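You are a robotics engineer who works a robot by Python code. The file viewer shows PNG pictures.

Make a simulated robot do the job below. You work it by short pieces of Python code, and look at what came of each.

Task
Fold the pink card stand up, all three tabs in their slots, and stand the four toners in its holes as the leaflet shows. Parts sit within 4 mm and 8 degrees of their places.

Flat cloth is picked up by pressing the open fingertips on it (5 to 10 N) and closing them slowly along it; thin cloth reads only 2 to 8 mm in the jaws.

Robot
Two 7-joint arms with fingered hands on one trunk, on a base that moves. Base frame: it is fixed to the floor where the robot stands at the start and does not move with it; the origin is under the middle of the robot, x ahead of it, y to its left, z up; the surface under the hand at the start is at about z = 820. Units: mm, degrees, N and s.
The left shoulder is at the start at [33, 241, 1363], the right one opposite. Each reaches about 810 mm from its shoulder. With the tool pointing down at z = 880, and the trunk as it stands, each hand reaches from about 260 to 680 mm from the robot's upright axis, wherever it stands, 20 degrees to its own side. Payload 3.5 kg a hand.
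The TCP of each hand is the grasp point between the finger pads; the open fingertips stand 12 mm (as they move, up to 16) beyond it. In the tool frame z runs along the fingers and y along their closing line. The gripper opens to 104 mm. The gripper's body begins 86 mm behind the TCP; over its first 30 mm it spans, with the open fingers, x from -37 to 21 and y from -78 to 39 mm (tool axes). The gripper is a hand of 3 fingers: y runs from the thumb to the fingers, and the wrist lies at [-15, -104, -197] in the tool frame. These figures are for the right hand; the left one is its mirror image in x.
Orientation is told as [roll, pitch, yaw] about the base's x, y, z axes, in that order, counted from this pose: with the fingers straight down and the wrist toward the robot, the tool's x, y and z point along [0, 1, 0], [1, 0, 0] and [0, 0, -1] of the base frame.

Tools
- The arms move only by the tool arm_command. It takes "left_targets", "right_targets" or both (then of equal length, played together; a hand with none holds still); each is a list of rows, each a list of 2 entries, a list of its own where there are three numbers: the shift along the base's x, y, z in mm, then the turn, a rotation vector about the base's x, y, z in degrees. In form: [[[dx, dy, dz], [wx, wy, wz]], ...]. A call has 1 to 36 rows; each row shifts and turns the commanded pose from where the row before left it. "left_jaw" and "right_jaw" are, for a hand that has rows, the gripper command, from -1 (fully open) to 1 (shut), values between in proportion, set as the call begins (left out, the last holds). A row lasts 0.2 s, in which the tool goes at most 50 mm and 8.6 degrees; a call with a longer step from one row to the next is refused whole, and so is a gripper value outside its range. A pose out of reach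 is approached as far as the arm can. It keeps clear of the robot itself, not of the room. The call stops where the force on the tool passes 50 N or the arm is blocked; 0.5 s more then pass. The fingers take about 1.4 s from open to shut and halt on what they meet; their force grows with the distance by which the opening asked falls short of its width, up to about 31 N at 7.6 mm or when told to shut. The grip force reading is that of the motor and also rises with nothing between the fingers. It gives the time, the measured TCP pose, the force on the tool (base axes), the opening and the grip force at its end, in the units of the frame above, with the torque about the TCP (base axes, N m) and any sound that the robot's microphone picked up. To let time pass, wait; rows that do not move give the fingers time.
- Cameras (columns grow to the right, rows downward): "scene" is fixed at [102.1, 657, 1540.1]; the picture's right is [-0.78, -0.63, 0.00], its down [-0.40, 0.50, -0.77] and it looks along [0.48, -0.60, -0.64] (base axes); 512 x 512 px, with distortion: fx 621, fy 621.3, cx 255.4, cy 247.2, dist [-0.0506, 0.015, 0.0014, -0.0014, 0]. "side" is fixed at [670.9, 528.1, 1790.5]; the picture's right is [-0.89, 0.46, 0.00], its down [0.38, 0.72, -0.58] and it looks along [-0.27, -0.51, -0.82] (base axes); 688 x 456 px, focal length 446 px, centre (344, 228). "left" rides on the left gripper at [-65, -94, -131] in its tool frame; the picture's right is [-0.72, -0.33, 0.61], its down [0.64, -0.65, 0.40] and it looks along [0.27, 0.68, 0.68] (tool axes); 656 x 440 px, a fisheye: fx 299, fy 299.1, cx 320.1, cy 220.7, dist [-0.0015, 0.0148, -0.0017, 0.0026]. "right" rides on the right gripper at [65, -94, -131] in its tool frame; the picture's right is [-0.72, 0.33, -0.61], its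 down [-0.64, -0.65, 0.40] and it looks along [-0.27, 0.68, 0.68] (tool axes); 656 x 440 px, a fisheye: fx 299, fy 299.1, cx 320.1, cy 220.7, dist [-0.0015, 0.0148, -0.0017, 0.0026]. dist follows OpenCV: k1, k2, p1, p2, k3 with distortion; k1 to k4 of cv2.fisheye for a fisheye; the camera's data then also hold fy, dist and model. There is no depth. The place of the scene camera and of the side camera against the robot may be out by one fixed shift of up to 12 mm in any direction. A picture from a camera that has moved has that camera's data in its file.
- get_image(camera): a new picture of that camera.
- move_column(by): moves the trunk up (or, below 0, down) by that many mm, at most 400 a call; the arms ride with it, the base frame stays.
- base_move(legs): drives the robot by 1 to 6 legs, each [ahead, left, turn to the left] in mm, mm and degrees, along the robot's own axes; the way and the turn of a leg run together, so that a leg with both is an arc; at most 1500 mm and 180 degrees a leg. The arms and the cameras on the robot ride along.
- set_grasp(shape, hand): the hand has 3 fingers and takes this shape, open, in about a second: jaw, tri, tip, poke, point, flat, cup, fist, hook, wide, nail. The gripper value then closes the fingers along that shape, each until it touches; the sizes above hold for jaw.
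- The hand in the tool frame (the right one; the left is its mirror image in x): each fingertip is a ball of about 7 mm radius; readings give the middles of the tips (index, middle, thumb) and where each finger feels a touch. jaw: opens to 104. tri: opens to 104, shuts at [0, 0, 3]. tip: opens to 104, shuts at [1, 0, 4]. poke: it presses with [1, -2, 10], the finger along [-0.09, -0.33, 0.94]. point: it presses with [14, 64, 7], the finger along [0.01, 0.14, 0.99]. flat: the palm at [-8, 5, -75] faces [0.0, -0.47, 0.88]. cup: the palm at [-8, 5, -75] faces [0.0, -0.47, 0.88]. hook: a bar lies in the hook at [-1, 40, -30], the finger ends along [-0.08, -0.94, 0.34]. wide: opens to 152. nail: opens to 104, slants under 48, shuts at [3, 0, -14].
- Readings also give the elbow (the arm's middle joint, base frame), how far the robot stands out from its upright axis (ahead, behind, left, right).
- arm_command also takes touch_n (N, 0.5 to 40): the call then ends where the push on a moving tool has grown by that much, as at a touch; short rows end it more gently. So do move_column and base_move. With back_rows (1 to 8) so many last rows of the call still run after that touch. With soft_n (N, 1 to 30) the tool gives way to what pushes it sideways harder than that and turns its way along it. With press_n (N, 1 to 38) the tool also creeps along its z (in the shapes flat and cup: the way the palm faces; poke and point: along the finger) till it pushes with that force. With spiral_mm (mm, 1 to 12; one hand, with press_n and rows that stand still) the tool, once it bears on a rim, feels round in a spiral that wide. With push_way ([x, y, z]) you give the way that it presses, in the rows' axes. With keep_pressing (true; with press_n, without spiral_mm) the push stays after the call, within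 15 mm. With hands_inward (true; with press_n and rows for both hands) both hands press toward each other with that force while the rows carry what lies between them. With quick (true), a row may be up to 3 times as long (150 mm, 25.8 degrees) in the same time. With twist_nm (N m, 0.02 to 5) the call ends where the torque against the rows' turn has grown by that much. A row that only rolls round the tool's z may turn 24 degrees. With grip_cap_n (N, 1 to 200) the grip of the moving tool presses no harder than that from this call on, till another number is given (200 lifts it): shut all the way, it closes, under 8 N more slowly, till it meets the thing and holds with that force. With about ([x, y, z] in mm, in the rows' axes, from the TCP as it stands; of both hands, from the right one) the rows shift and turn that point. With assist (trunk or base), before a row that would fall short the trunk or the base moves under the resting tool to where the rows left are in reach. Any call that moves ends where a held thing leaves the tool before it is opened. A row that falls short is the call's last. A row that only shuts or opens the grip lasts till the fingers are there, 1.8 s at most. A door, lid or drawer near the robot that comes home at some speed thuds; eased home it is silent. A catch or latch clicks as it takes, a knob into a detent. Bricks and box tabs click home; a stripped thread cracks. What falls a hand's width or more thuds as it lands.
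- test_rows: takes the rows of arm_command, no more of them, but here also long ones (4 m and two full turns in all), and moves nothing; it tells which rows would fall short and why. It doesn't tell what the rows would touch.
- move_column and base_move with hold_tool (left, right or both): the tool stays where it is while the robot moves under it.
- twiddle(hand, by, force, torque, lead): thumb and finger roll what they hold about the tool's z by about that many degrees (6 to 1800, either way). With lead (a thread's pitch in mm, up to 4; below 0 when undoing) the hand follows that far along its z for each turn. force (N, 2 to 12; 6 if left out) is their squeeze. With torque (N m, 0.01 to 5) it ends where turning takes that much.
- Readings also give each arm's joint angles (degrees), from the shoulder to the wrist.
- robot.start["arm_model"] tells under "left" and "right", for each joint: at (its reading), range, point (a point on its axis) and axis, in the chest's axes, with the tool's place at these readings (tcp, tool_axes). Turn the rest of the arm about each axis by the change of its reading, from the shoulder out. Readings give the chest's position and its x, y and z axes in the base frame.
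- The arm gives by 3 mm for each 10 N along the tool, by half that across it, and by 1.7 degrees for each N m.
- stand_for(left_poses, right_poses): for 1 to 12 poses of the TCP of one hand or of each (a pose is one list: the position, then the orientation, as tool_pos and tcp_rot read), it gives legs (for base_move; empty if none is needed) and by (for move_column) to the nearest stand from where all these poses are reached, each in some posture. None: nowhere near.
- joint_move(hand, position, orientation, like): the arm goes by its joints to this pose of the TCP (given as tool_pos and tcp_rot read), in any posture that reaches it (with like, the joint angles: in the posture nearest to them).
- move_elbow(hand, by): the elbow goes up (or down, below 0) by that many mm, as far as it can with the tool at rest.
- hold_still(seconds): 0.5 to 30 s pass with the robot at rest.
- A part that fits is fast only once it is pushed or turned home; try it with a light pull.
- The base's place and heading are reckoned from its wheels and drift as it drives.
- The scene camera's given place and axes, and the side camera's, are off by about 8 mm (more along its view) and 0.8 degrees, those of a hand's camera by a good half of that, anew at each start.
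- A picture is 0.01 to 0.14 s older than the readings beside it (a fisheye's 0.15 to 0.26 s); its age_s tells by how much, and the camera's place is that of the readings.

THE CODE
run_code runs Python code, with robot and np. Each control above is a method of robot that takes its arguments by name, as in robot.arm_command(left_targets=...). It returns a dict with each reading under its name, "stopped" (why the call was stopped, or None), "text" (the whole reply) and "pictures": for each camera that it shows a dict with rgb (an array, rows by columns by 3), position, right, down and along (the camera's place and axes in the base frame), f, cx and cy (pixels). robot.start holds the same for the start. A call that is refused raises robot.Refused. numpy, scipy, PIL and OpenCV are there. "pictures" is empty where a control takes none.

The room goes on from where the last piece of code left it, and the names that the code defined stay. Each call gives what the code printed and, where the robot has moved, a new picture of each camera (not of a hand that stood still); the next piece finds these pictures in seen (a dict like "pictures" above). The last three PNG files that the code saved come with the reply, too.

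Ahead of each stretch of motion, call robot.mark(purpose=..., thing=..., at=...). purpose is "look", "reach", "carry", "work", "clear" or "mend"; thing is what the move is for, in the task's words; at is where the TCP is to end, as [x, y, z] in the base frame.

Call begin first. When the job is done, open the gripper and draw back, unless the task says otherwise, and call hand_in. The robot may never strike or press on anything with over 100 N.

Request:
begin()

```text
The code runs in /workdir/runs/start0.
time_s: 0.0
left_tool_pos: [348.7, 216.1, 1061.6]
left_tcp_rot: [0.0, 0.1, 0.0]
left_force: [0.1, -0.3, 0.1]
left_ft_torque: [0.01, 0.02, 0.01]
left_finger_gap: 103.9
left_grasp_force: 0.0
left_shape: jaw
left_fingertips: [[-6.4, 57.7, 2.4], [10.7, 59.0, 4.0], [0.2, -59.0, 1.6]]
left_joint angles: [0.9, 16.0, -9.4, 143.8, 6.7, -103.3, 18.9]
left_elbow: [56.1, 319.5, 1072.0]
right_tool_pos: [459.2, -154.1, 1142.2]
right_tcp_rot: [-0.1, 0.0, -0.1]
right_force: [0.8, -0.1, 0.3]
right_ft_torque: [-0.01, -0.02, 0.01]
right_finger_gap: 103.7
right_grasp_force: 0.0
right_shape: jaw
right_fingertips: [[5.8, 57.9, 3.0], [-11.7, 58.8, 3.7], [0.1, -58.7, 1.1]]
right_joint angles: [36.0, 14.0, -24.7, 122.4, 12.4, -113.2, 30.9]
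right_elbow: [218.0, -302.2, 1131.6]
trunk travel left (down, up): [-458.0, 296.0]
robot x, y, heading: [1.0, 0.9, -0.1]
stands out: [535.0, 240.0, 379.0, 366.0]
chest position: [13.3, 0.4, 1363.0]
chest axes: [[0.9994, 0.0, -0.0359], [0.0, 1.0, 0.0], [0.0359, 0.0, 0.9994]]
at 0 s; pictures: scene, right, left, side
```

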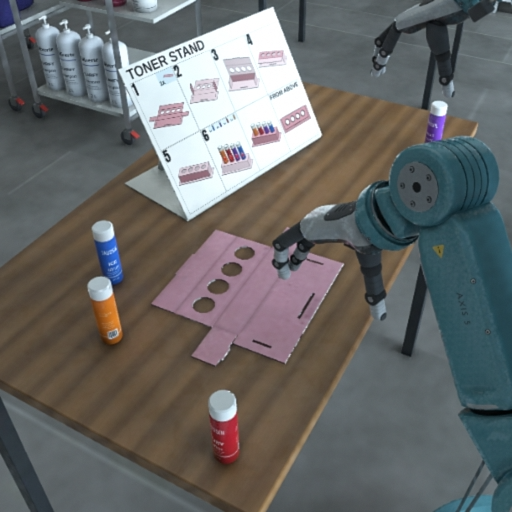

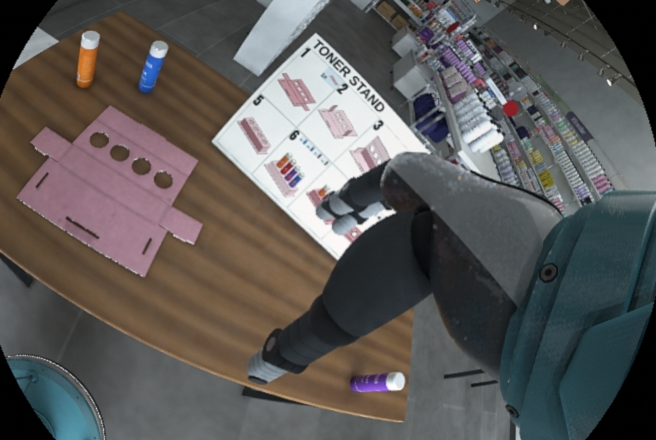

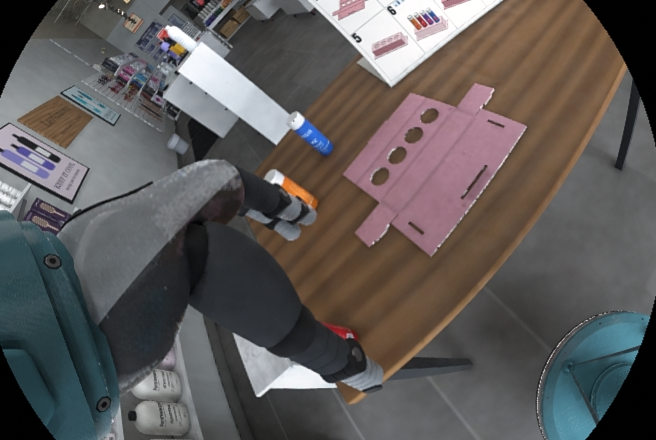

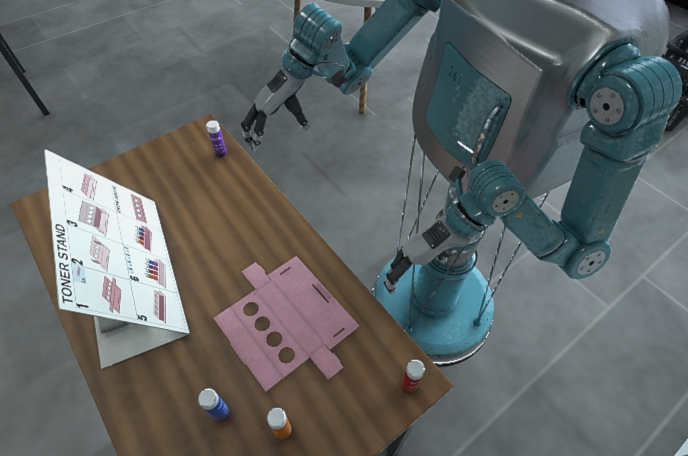

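```python
import numpy as np, cv2
from PIL import Image
print(robot.start.keys())
P=robot.start['pictures']
for k,v in P.items():
    print(k,{a:(b if a!='rgb' else b.shape) for a,b in v.items()})
    Image.fromarray(v['rgb']).save(f'start_{k}.png')
def crop(img,x0,y0,x1,y1,s,name):
    im=Image.fromarray(img[y0:y1,x0:x1]).resize((int((x1-x0)*s),int((y1-y0)*s)),Image.LANCZOS)
    im.save(name); return im
crop(P['scene']['rgb'],110,0,330,230,5,'a.png')
crop(P['side']['rgb'],30,140,210,350,5,'b.png')
crop(P['right']['rgb'],200,20,440,270,4.5,'c.png')
print(robot.start['arm_model'])
```

```text
dict_keys(['stopped', 'text', 'time_s', 'left_tool_pos', 'left_tcp_rot', 'left_force', 'left_ft_torque', 'left_finger_gap', 'left_grasp_force', 'left_shape', 'left_fingertips', 'left_joint angles', 'left_elbow', 'right_tool_pos', 'right_tcp_rot', 'right_force', 'right_ft_torque', 'right_finger_gap', 'right_grasp_force', 'right_shape', 'right_fingertips', 'right_joint angles', 'right_elbow', 'trunk travel left (down, up)', 'robot x, y, heading', 'stands out', 'chest position', 'chest axes', 'pictures', 'arm_model'])
scene {'position': array([ 102.1,  657. , 1540.1]), 'right': array([-0.7791, -0.6269,  0.    ]), 'down': array([-0.4031,  0.501 , -0.7659]), 'along': array([ 0.4801, -0.5967, -0.643 ]), 'f': 621.0, 'cx': 255.4, 'cy': 247.2, 'fy': 621.3, 'dist': array([-0.0506,  0.015 ,  0.0014, -0.0014,  0.    ]), 'model': 'radial', 'age_s': 0.077, 'rgb': (512, 512, 3)}
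right {'position': array([ 366.1,  -89.9, 1274.1]), 'right': array([ 0.3261, -0.7187,  0.6141]), 'down': array([-0.6523, -0.6413, -0.4041]), 'along': array([ 0.6842, -0.2687, -0.6779]), 'f': 299.0, 'cx': 320.1, 'cy': 220.7, 'fy': 299.1, 'dist': array([-0.0015,  0.0148, -0.0017,  0.0026]), 'model': 'fisheye', 'age_s': 0.216, 'rgb': (440, 656, 3)}
left {'position': array([ 255.5,  152.8, 1193.5]), 'right': array([-0.327 , -0.7187, -0.6136]), 'down': array([-0.6541,  0.6407, -0.4019]), 'along': array([ 0.682 ,  0.27  , -0.6797]), 'f': 299.0, 'cx': 320.1, 'cy': 220.7, 'fy': 299.1, 'dist': array([-0.0015,  0.0148, -0.0017,  0.0026]), 'model': 'fisheye', 'age_s': 0.172, 'rgb': (440, 656, 3)}
side {'position': array([ 670.9,  528.1, 1790.5]), 'right': array([-0.8861,  0.4634,  0.    ]), 'down': array([ 0.378 ,  0.7228, -0.5786]), 'along': array([-0.2681, -0.5127, -0.8156]), 'f': 446.1, 'cx': 344.0, 'cy': 228.0, 'age_s': 0.097, 'rgb': (456, 688, 3)}
{'left': {'at': [0.87, 15.99, -9.36, 143.81, 6.71, -103.31, 18.86], 'range': [[-66.0, 170.0], [-23.0, 147.0], [-147.0, 147.0], [2.0, 144.0], [-164.0, 164.0], [-115.0, 115.0], [-172.0, 172.0]], 'point': [[20.0, 173.5, 0.0], [20.0, 240.5, 0.0], [21.3, 265.4, -87.0], [52.8, 319.1, -290.7], [126.8, 292.1, -240.2], [234.9, 232.6, -96.7], [269.5, 232.6, -139.4]], 'axis': [[0.0, -1.0, 0.0], [0.9999, 0.0, 0.0152], [-0.0147, -0.2755, 0.9612], [-0.1584, -0.9485, -0.2743], [-0.5711, 0.3146, -0.7582], [-0.2515, -0.9463, -0.2033], [-0.6289, 0.0002, 0.7775]], 'slides': [False, False, False, False, False, False, False], 'tcp': [346.1, 217.4, -290.2], 'tool_axes': [[0.0001, 1.0, -0.0001], [0.9994, -0.0001, 0.0344], [0.0344, -0.0001, -0.9994]]}, 'right': {'at': [36.04, 13.98, -24.71, 122.44, 12.4, -113.22, 30.86], 'range': [[-66.0, 170.0], [-23.0, 147.0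], [-147.0, 147.0], [2.0, 144.0], [-164.0, 164.0], [-115.0, 115.0], [-172.0, 172.0]], 'point': [[20.0, -173.5, 0.0], [20.0, -240.5, 0.0], [71.7, -262.4, -71.0], [215.0, -301.7, -223.7], [273.5, -259.3, -164.2], [342.4, -170.0, -12.1], [377.0, -169.9, -54.9]], 'axis': [[0.0, -1.0, 0.0], [-0.8087, 0.0, -0.5883], [0.5709, -0.2416, -0.7847], [0.2089, -0.8815, 0.4234], [0.3639, 0.4719, 0.803], [0.399, -0.858, 0.3235], [0.6301, 0.0002, -0.7766]], 'slides': [False, False, False, False, False, False, False], 'tcp': [453.8, -154.8, -205.5], 'tool_axes': [[-0.0007, 1.0, -0.0003], [0.9994, 0.0007, 0.0358], [0.0358, -0.0003, -0.9994]]}}
at 0 s; pictures: a.png, b.png, c.png
```

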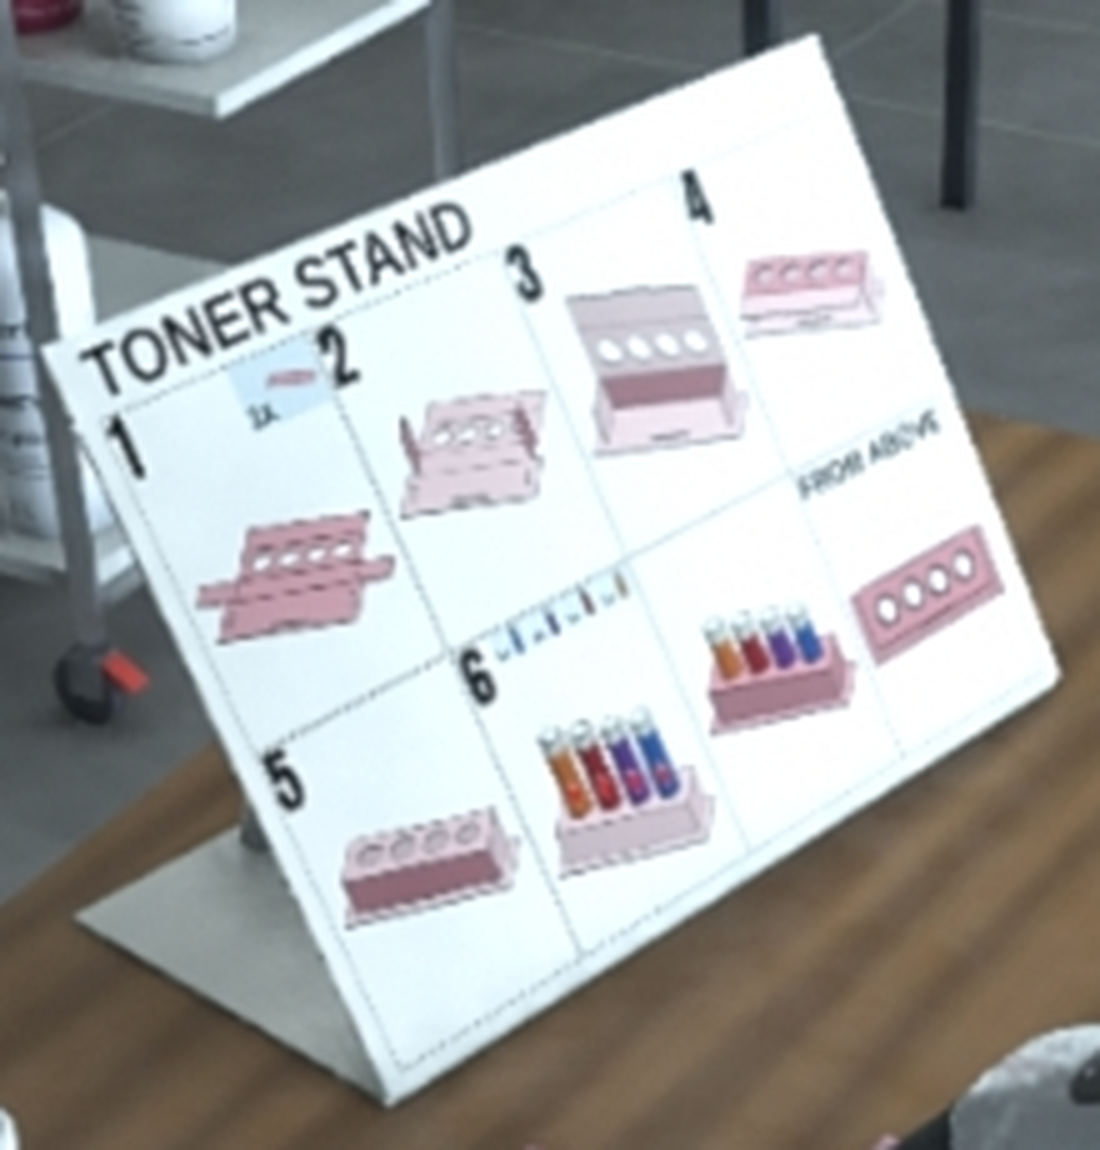

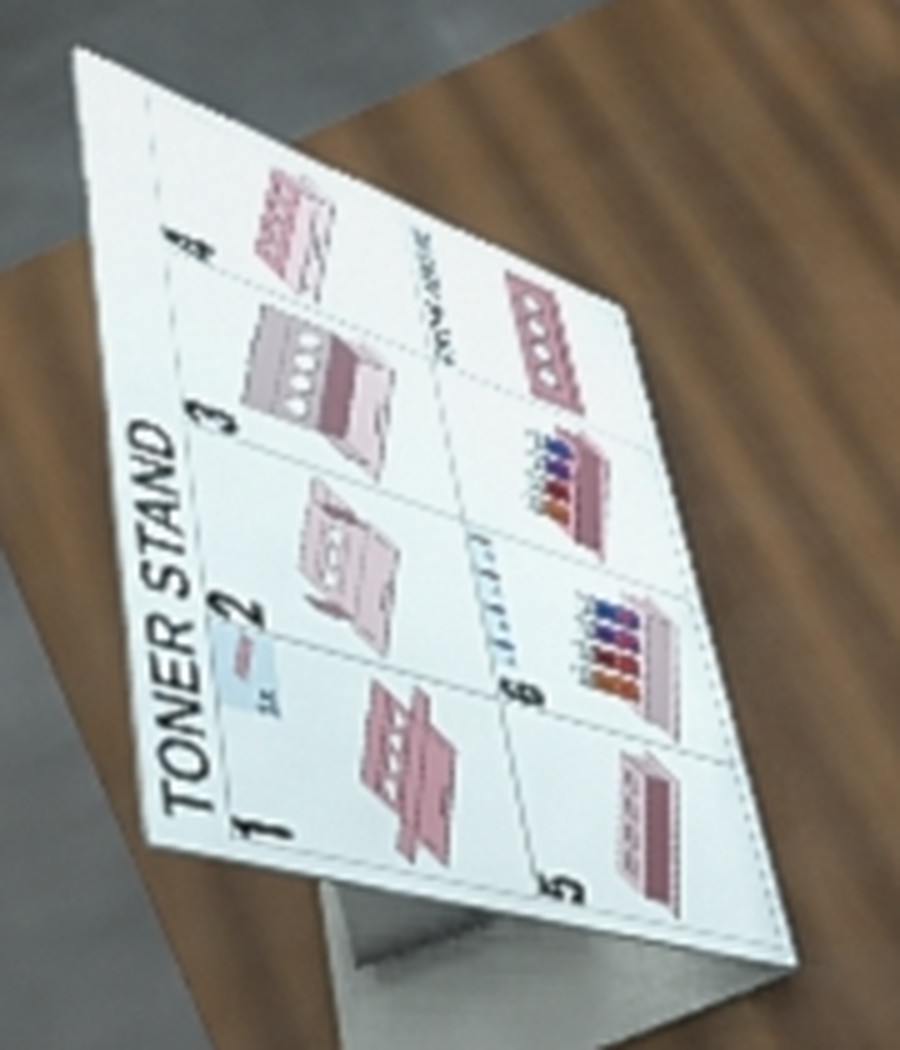

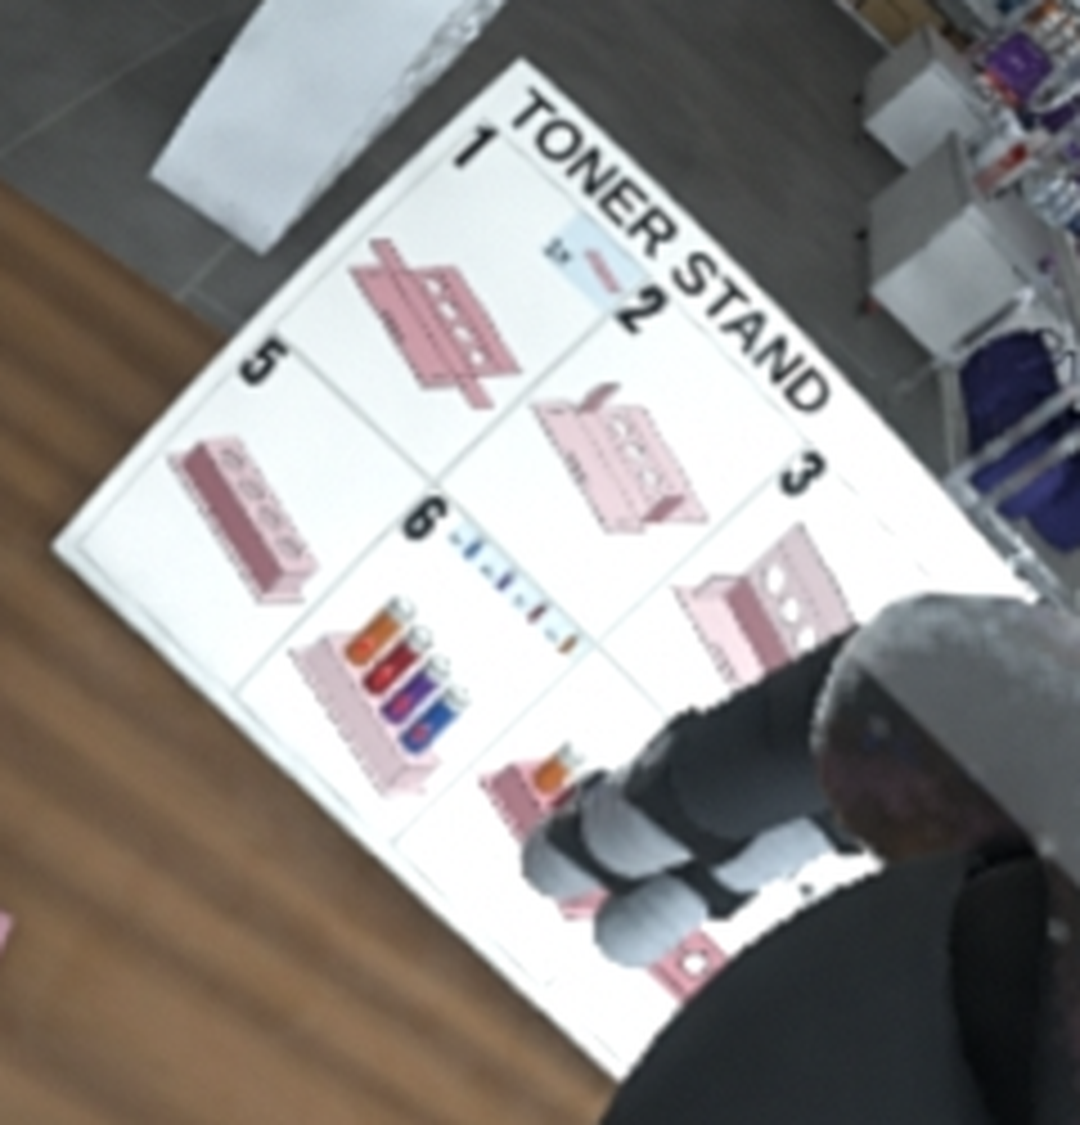

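```python
import numpy as np, cv2, time
from PIL import Image, ImageDraw
def axes(c):
    R=np.array([c['right'],c['down'],c['along']],float)
    u,s,vt=np.linalg.svd(R); return u@vt
def proj(c,X):
    X=np.asarray(X,float); sh=X.shape[:-1]
    p=(X.reshape(-1,3)-np.asarray(c['position']))@axes(c).T
    f=c['f']; fy=c.get('fy',f); m=c.get('model')
    x=p[:,0]/p[:,2]; y=p[:,1]/p[:,2]
    if m=='fisheye':
        k=c['dist']; r=np.hypot(p[:,0],p[:,1]); th=np.arctan2(r,p[:,2])
        td=th*(1+k[0]*th**2+k[1]*th**4+k[2]*th**6+k[3]*th**8)
        x=p[:,0]/np.maximum(r,1e-9)*td; y=p[:,1]/np.maximum(r,1e-9)*td
    elif m=='radial':
        k1,k2,p1,p2,k3=c['dist']; r2=x*x+y*y; g=1+k1*r2+k2*r2**2+k3*r2**3
        x,y=x*g+2*p1*x*y+p2*(r2+2*x*x), y*g+p1*(r2+2*y*y)+2*p2*x*y
    return np.stack([f*x+c['cx'],fy*y+c['cy']],-1).reshape(sh+(2,))
def ray(c,uv):
    uv=np.asarray(uv,float).reshape(-1,1,2)
    K=np.array([[c['f'],0,c['cx']],[0,c.get('fy',c['f']),c['cy']],[0,0,1]])
    m=c.get('model')
    if m=='fisheye':
        q=(uv.reshape(-1,2)-[c['cx'],c['cy']])/[K[0,0],K[1,1]]
        td=np.linalg.norm(q,axis=1); th=td.copy(); k=c['dist']
        for i in range(20):
            th=td/(1+k[0]*th**2+k[1]*th**4+k[2]*th**6+k[3]*th**8)
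        d=np.c_[q/np.maximum(td,1e-9)[:,None]*np.sin(th)[:,None],np.cos(th)]
    else:
        q=cv2.undistortPoints(uv,K,np.array(c['dist']) if m=='radial' else None).reshape(-1,2)
        d=np.c_[q,np.ones(len(q))]
    d=d@axes(c); return d/np.linalg.norm(d,axis=1)[:,None]
def onz(c,uv,z):
    d=ray(c,uv); o=np.asarray(c['position'],float)
    return o+d*((z-o[2])/d[:,2])[:,None]
def tri(obs):
    A=np.zeros((3,3)); b=np.zeros(3)
    for c,uv in obs:
        d=ray(c,uv)[0]; M=np.eye(3)-np.outer(d,d); A+=M; b+=M@np.asarray(c['position'])
    X=np.linalg.solve(A,b)
    return X,[np.round(proj(c,X)-uv,1) for c,uv in obs]
def ortho(c,x0,x1,y0,y1,z,s,grid=20):
    # picture: up = +x, left = +y
    xs=np.arange(x1,x0,-1/s); ys=np.arange(y1,y0,-1/s)
    Y,X=np.meshgrid(ys,xs); uv=proj(c,np.stack([X,Y,np.full_like(X,z)],-1)).astype(np.float32)
    im=cv2.remap(c['rgb'],uv[...,0],uv[...,1],cv2.INTER_CUBIC)
    im=Image.fromarray(im); d=ImageDraw.Draw(im)
    if grid:
        for x in range(int(np.ceil(x0/grid))*grid,int(x1),grid):
            d.line([(0,(x1-x)*s),(8,(x1-x)*s)],fill='yellow'); d.text((10,(x1-x)*s-5),str(x),fill='yellow')
        for y in range(int(np.ceil(y0/grid))*grid,int(y1),grid):
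            d.line([((y1-y)*s,0),((y1-y)*s,8)],fill='yellow'); d.text(((y1-y)*s-8,10),str(y),fill='yellow')
    return im
def avgimg(cam,n=6):
    cs=[robot.get_image(camera=cam) for i in range(n)]
    cs=[c['pictures'][cam] if 'pictures' in c else c for c in cs]
    c=dict(cs[-1]); c['rgb']=np.clip(np.mean([k['rgb'].astype(float) for k in cs],0)+.5,0,255).astype(np.uint8); return c
r=robot.get_image(camera='scene'); print(r.keys())
S0={k:avgimg(k,8) for k in ['scene','side','left','right']}
ims=[ortho(S0[k],330,650,-100,260,820,2.2) for k in ['scene','side','left','right']]
W,H=ims[0].size
o=Image.new('RGB',(2*W,2*H))
for i,im in enumerate(ims): o.paste(im,((i%2)*W,(i//2)*H))
o.save('a.png')
```

```text
dict_keys(['stopped', 'text', 'taken', 'pictures'])
at 0 s; pictures: a.png
```

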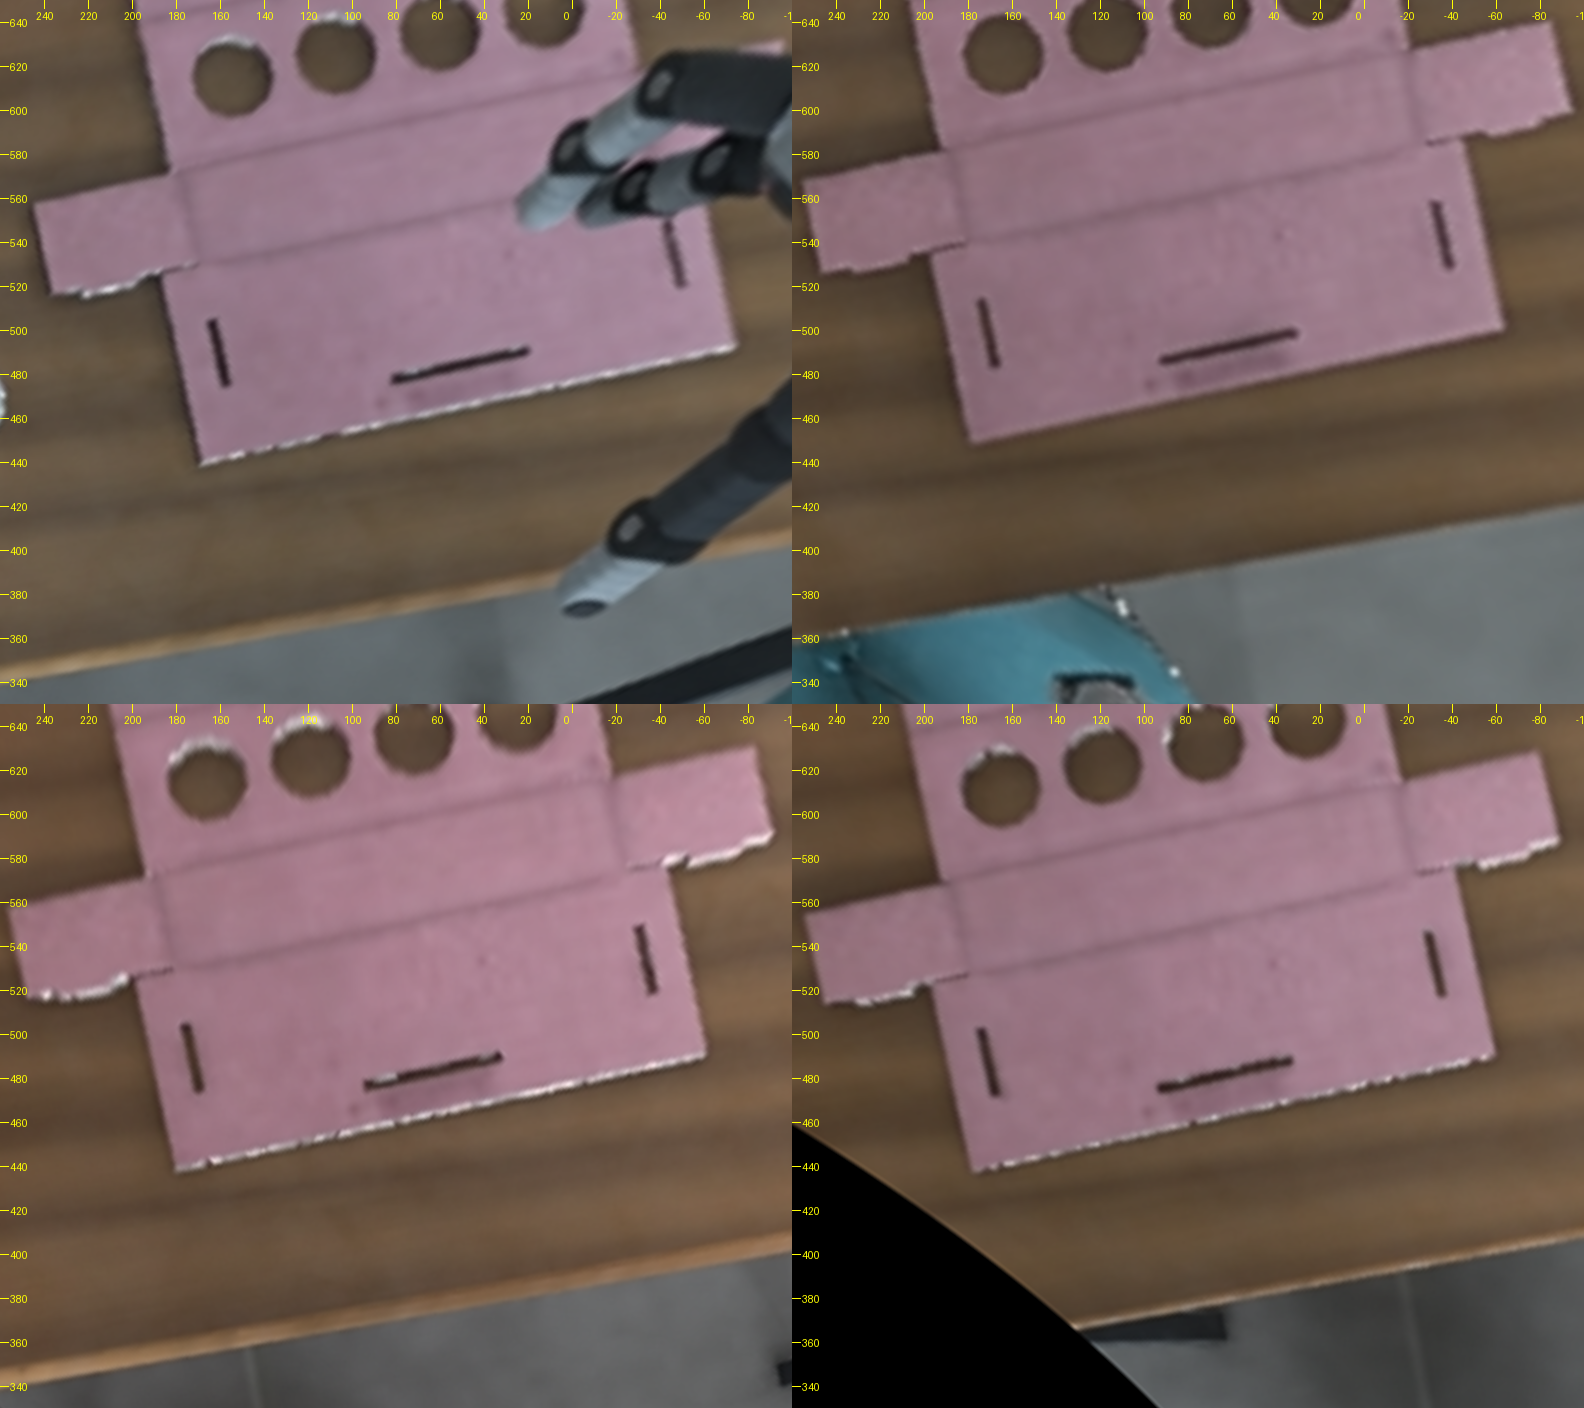

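```python
def orthoF(c,O,ex,ey,a0,a1,b0,b1,s,grid=20,col='yellow'):
    # picture up=+a (ex), left=+b (ey)
    xs=np.arange(a1,a0,-1/s); ys=np.arange(b1,b0,-1/s)
    Y,X=np.meshgrid(ys,xs); Pn=np.asarray(O)+X[...,None]*np.asarray(ex)+Y[...,None]*np.asarray(ey)
    uv=proj(c,Pn).astype(np.float32)
    im=Image.fromarray(cv2.remap(c['rgb'],uv[...,0],uv[...,1],cv2.INTER_CUBIC)); d=ImageDraw.Draw(im)
    if grid:
        for x in range(int(np.ceil(a0/grid))*grid,int(a1),grid):
            d.line([(0,(a1-x)*s),(8,(a1-x)*s)],fill=col); d.text((10,(a1-x)*s-5),str(x),fill=col)
        for y in range(int(np.ceil(b0/grid))*grid,int(b1),grid):
            d.line([((b1-y)*s,0),((b1-y)*s,8)],fill=col); d.text(((b1-y)*s-8,10),str(y),fill=col)
    return im
def tile(ims,n):
    W=max(i.size[0] for i in ims);H=max(i.size[1] for i in ims)
    o=Image.new('RGB',(n*W,H*((len(ims)+n-1)//n)))
    for i,im in enumerate(ims): o.paste(im,((i%n)*W,(i//n)*H))
    return o
th=np.radians(12.2); ex=np.array([np.cos(th),np.sin(th),0]); ey=np.array([-np.sin(th),np.cos(th),0])
O=np.array([464,59,822.])
tile([orthoF(S0[k],O,ex,ey,-20,280,-200,200,2.2) for k in ['scene','side','left','right']],2).save('a.png')
# leaflet homography
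src=np.float32([[118.5,69],[273.7,6.8],[322.5,135.5],[188,221.5]])
dst=np.float32([[0,0],[1500,0],[1500,1050],[0,1050]])
M=cv2.getPerspectiveTransform(src,dst)
Image.fromarray(cv2.warpPerspective(S0['scene']['rgb'],M,(1500,1050),flags=cv2.INTER_CUBIC)).save('b.png')
```

```text
at 0 s; pictures: a.png, b.png
```

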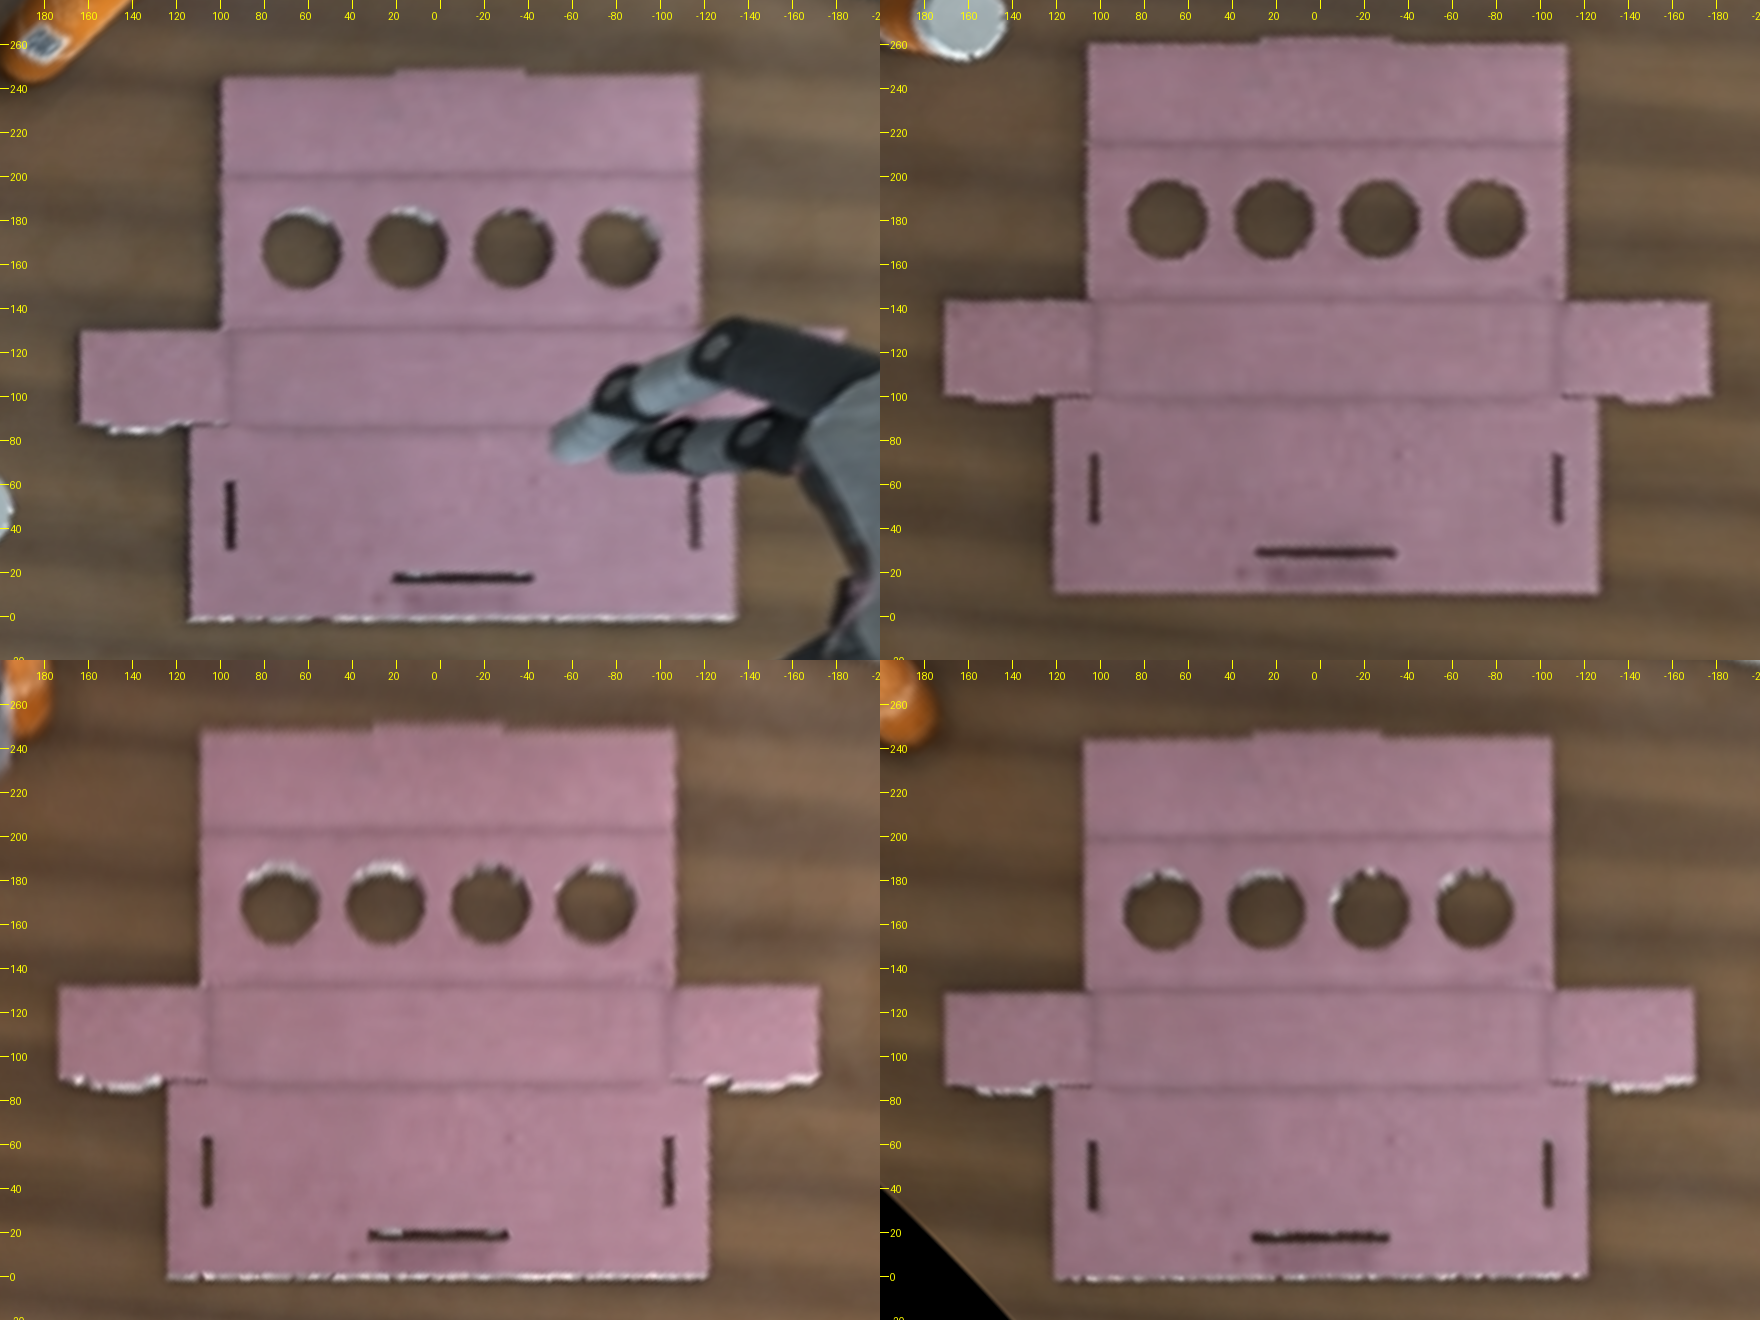

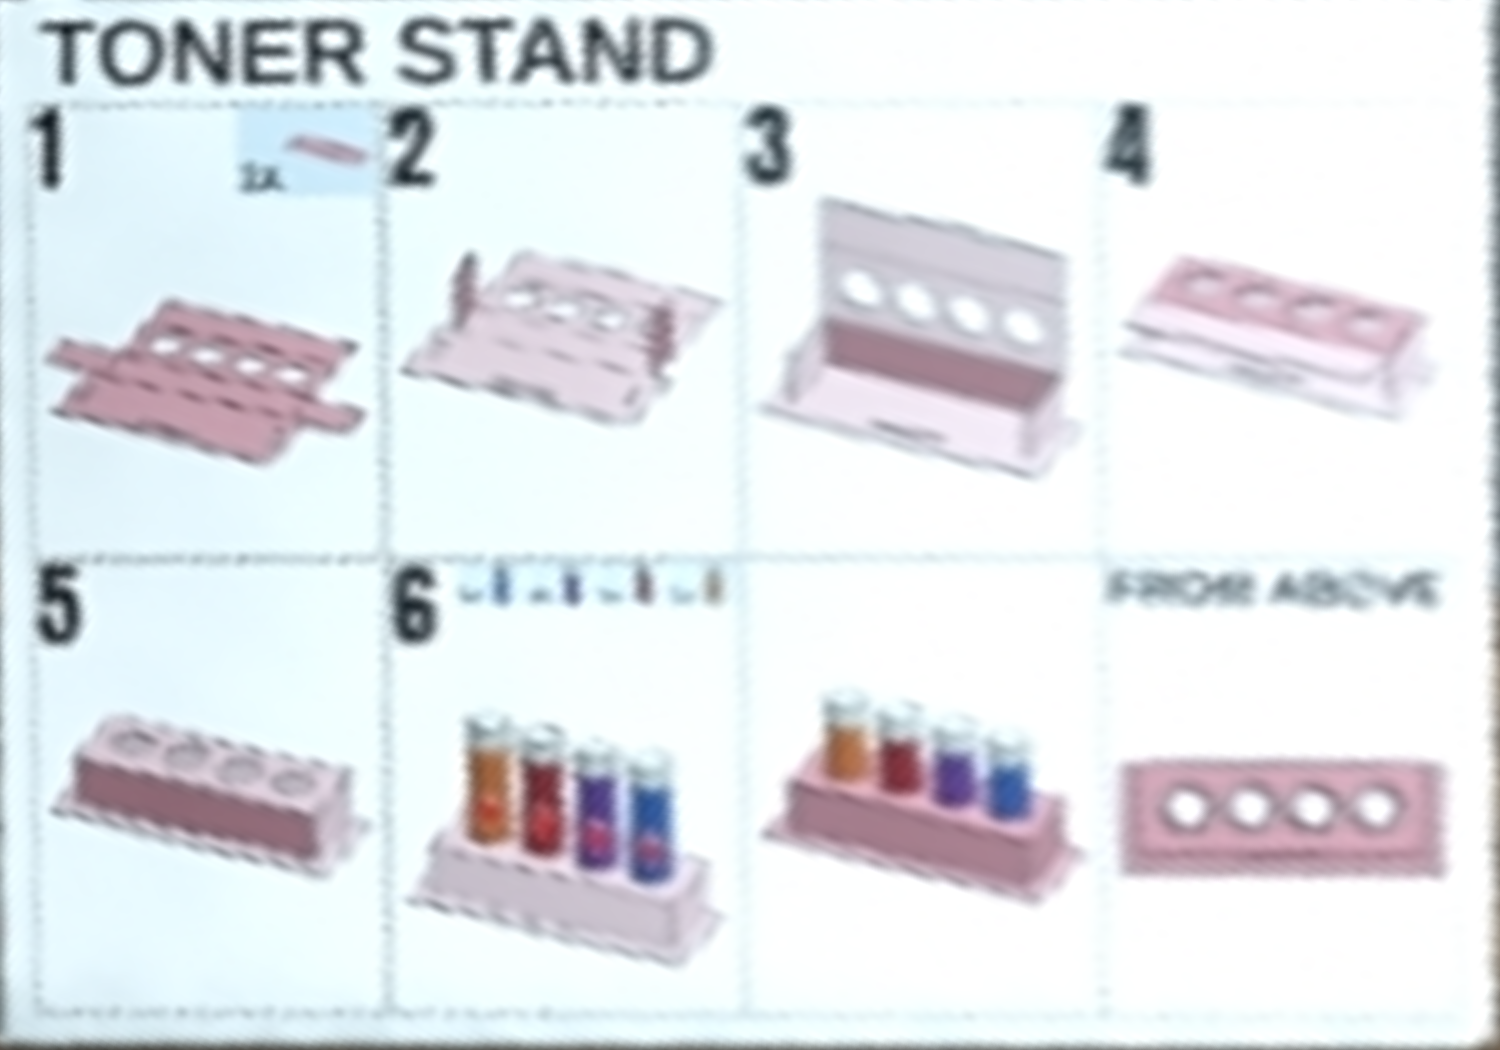

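```python
def cr(c,x0,y0,x1,y1,s):
    img=c['rgb'] if isinstance(c,dict) else c
    x0=max(0,int(x0));y0=max(0,int(y0));x1=min(img.shape[1],int(x1));y1=min(img.shape[0],int(y1))
    return Image.fromarray(img[y0:y1,x0:x1]).resize((int((x1-x0)*s),int((y1-y0)*s)),Image.BICUBIC)
tile([cr(S0['scene'],260,190,410,340,5),cr(S0['scene'],350,0,500,150,5),cr(S0['left'],200,150,400,400,3),cr(S0['right'],230,150,430,400,3)],2).save('a.png')
tile([cr(S0['scene'],140,210,360,380,4),cr(S0['left'],330,70,550,270,4),cr(S0['right'],0,90,220,290,4),cr(S0['side'],180,230,400,410,4)],2).save('b.png')
print(robot.start['text'])
print([m for m in dir(robot) if not m.startswith('_')])
```

```text
time_s: 0.0
left_tool_pos: [348.7, 216.1, 1061.6]
left_tcp_rot: [0.0, 0.1, 0.0]
left_force: [0.1, -0.3, 0.1]
left_ft_torque: [0.01, 0.02, 0.01]
left_finger_gap: 103.9
left_grasp_force: 0.0
left_shape: jaw
left_fingertips: [[-6.4, 57.7, 2.4], [10.7, 59.0, 4.0], [0.2, -59.0, 1.6]]
left_joint angles: [0.9, 16.0, -9.4, 143.8, 6.7, -103.3, 18.9]
left_elbow: [56.1, 319.5, 1072.0]
right_tool_pos: [459.2, -154.1, 1142.2]
right_tcp_rot: [-0.1, 0.0, -0.1]
right_force: [0.8, -0.1, 0.3]
right_ft_torque: [-0.01, -0.02, 0.01]
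right_finger_gap: 103.7
right_grasp_force: 0.0
right_shape: jaw
right_fingertips: [[5.8, 57.9, 3.0], [-11.7, 58.8, 3.7], [0.1, -58.7, 1.1]]
right_joint angles: [36.0, 14.0, -24.7, 122.4, 12.4, -113.2, 30.9]
right_elbow: [218.0, -302.2, 1131.6]
trunk travel left (down, up): [-458.0, 296.0]
robot x, y, heading: [1.0, 0.9, -0.1]
stands out: [535.0, 240.0, 379.0, 366.0]
chest position: [13.3, 0.4, 1363.0]
chest axes: [[0.9994, 0.0, -0.0359], [0.0, 1.0, 0.0], [0.0359, 0.0, 0.9994]]
['Refused', 'start']
at 0 s; pictures: a.png, b.png
```

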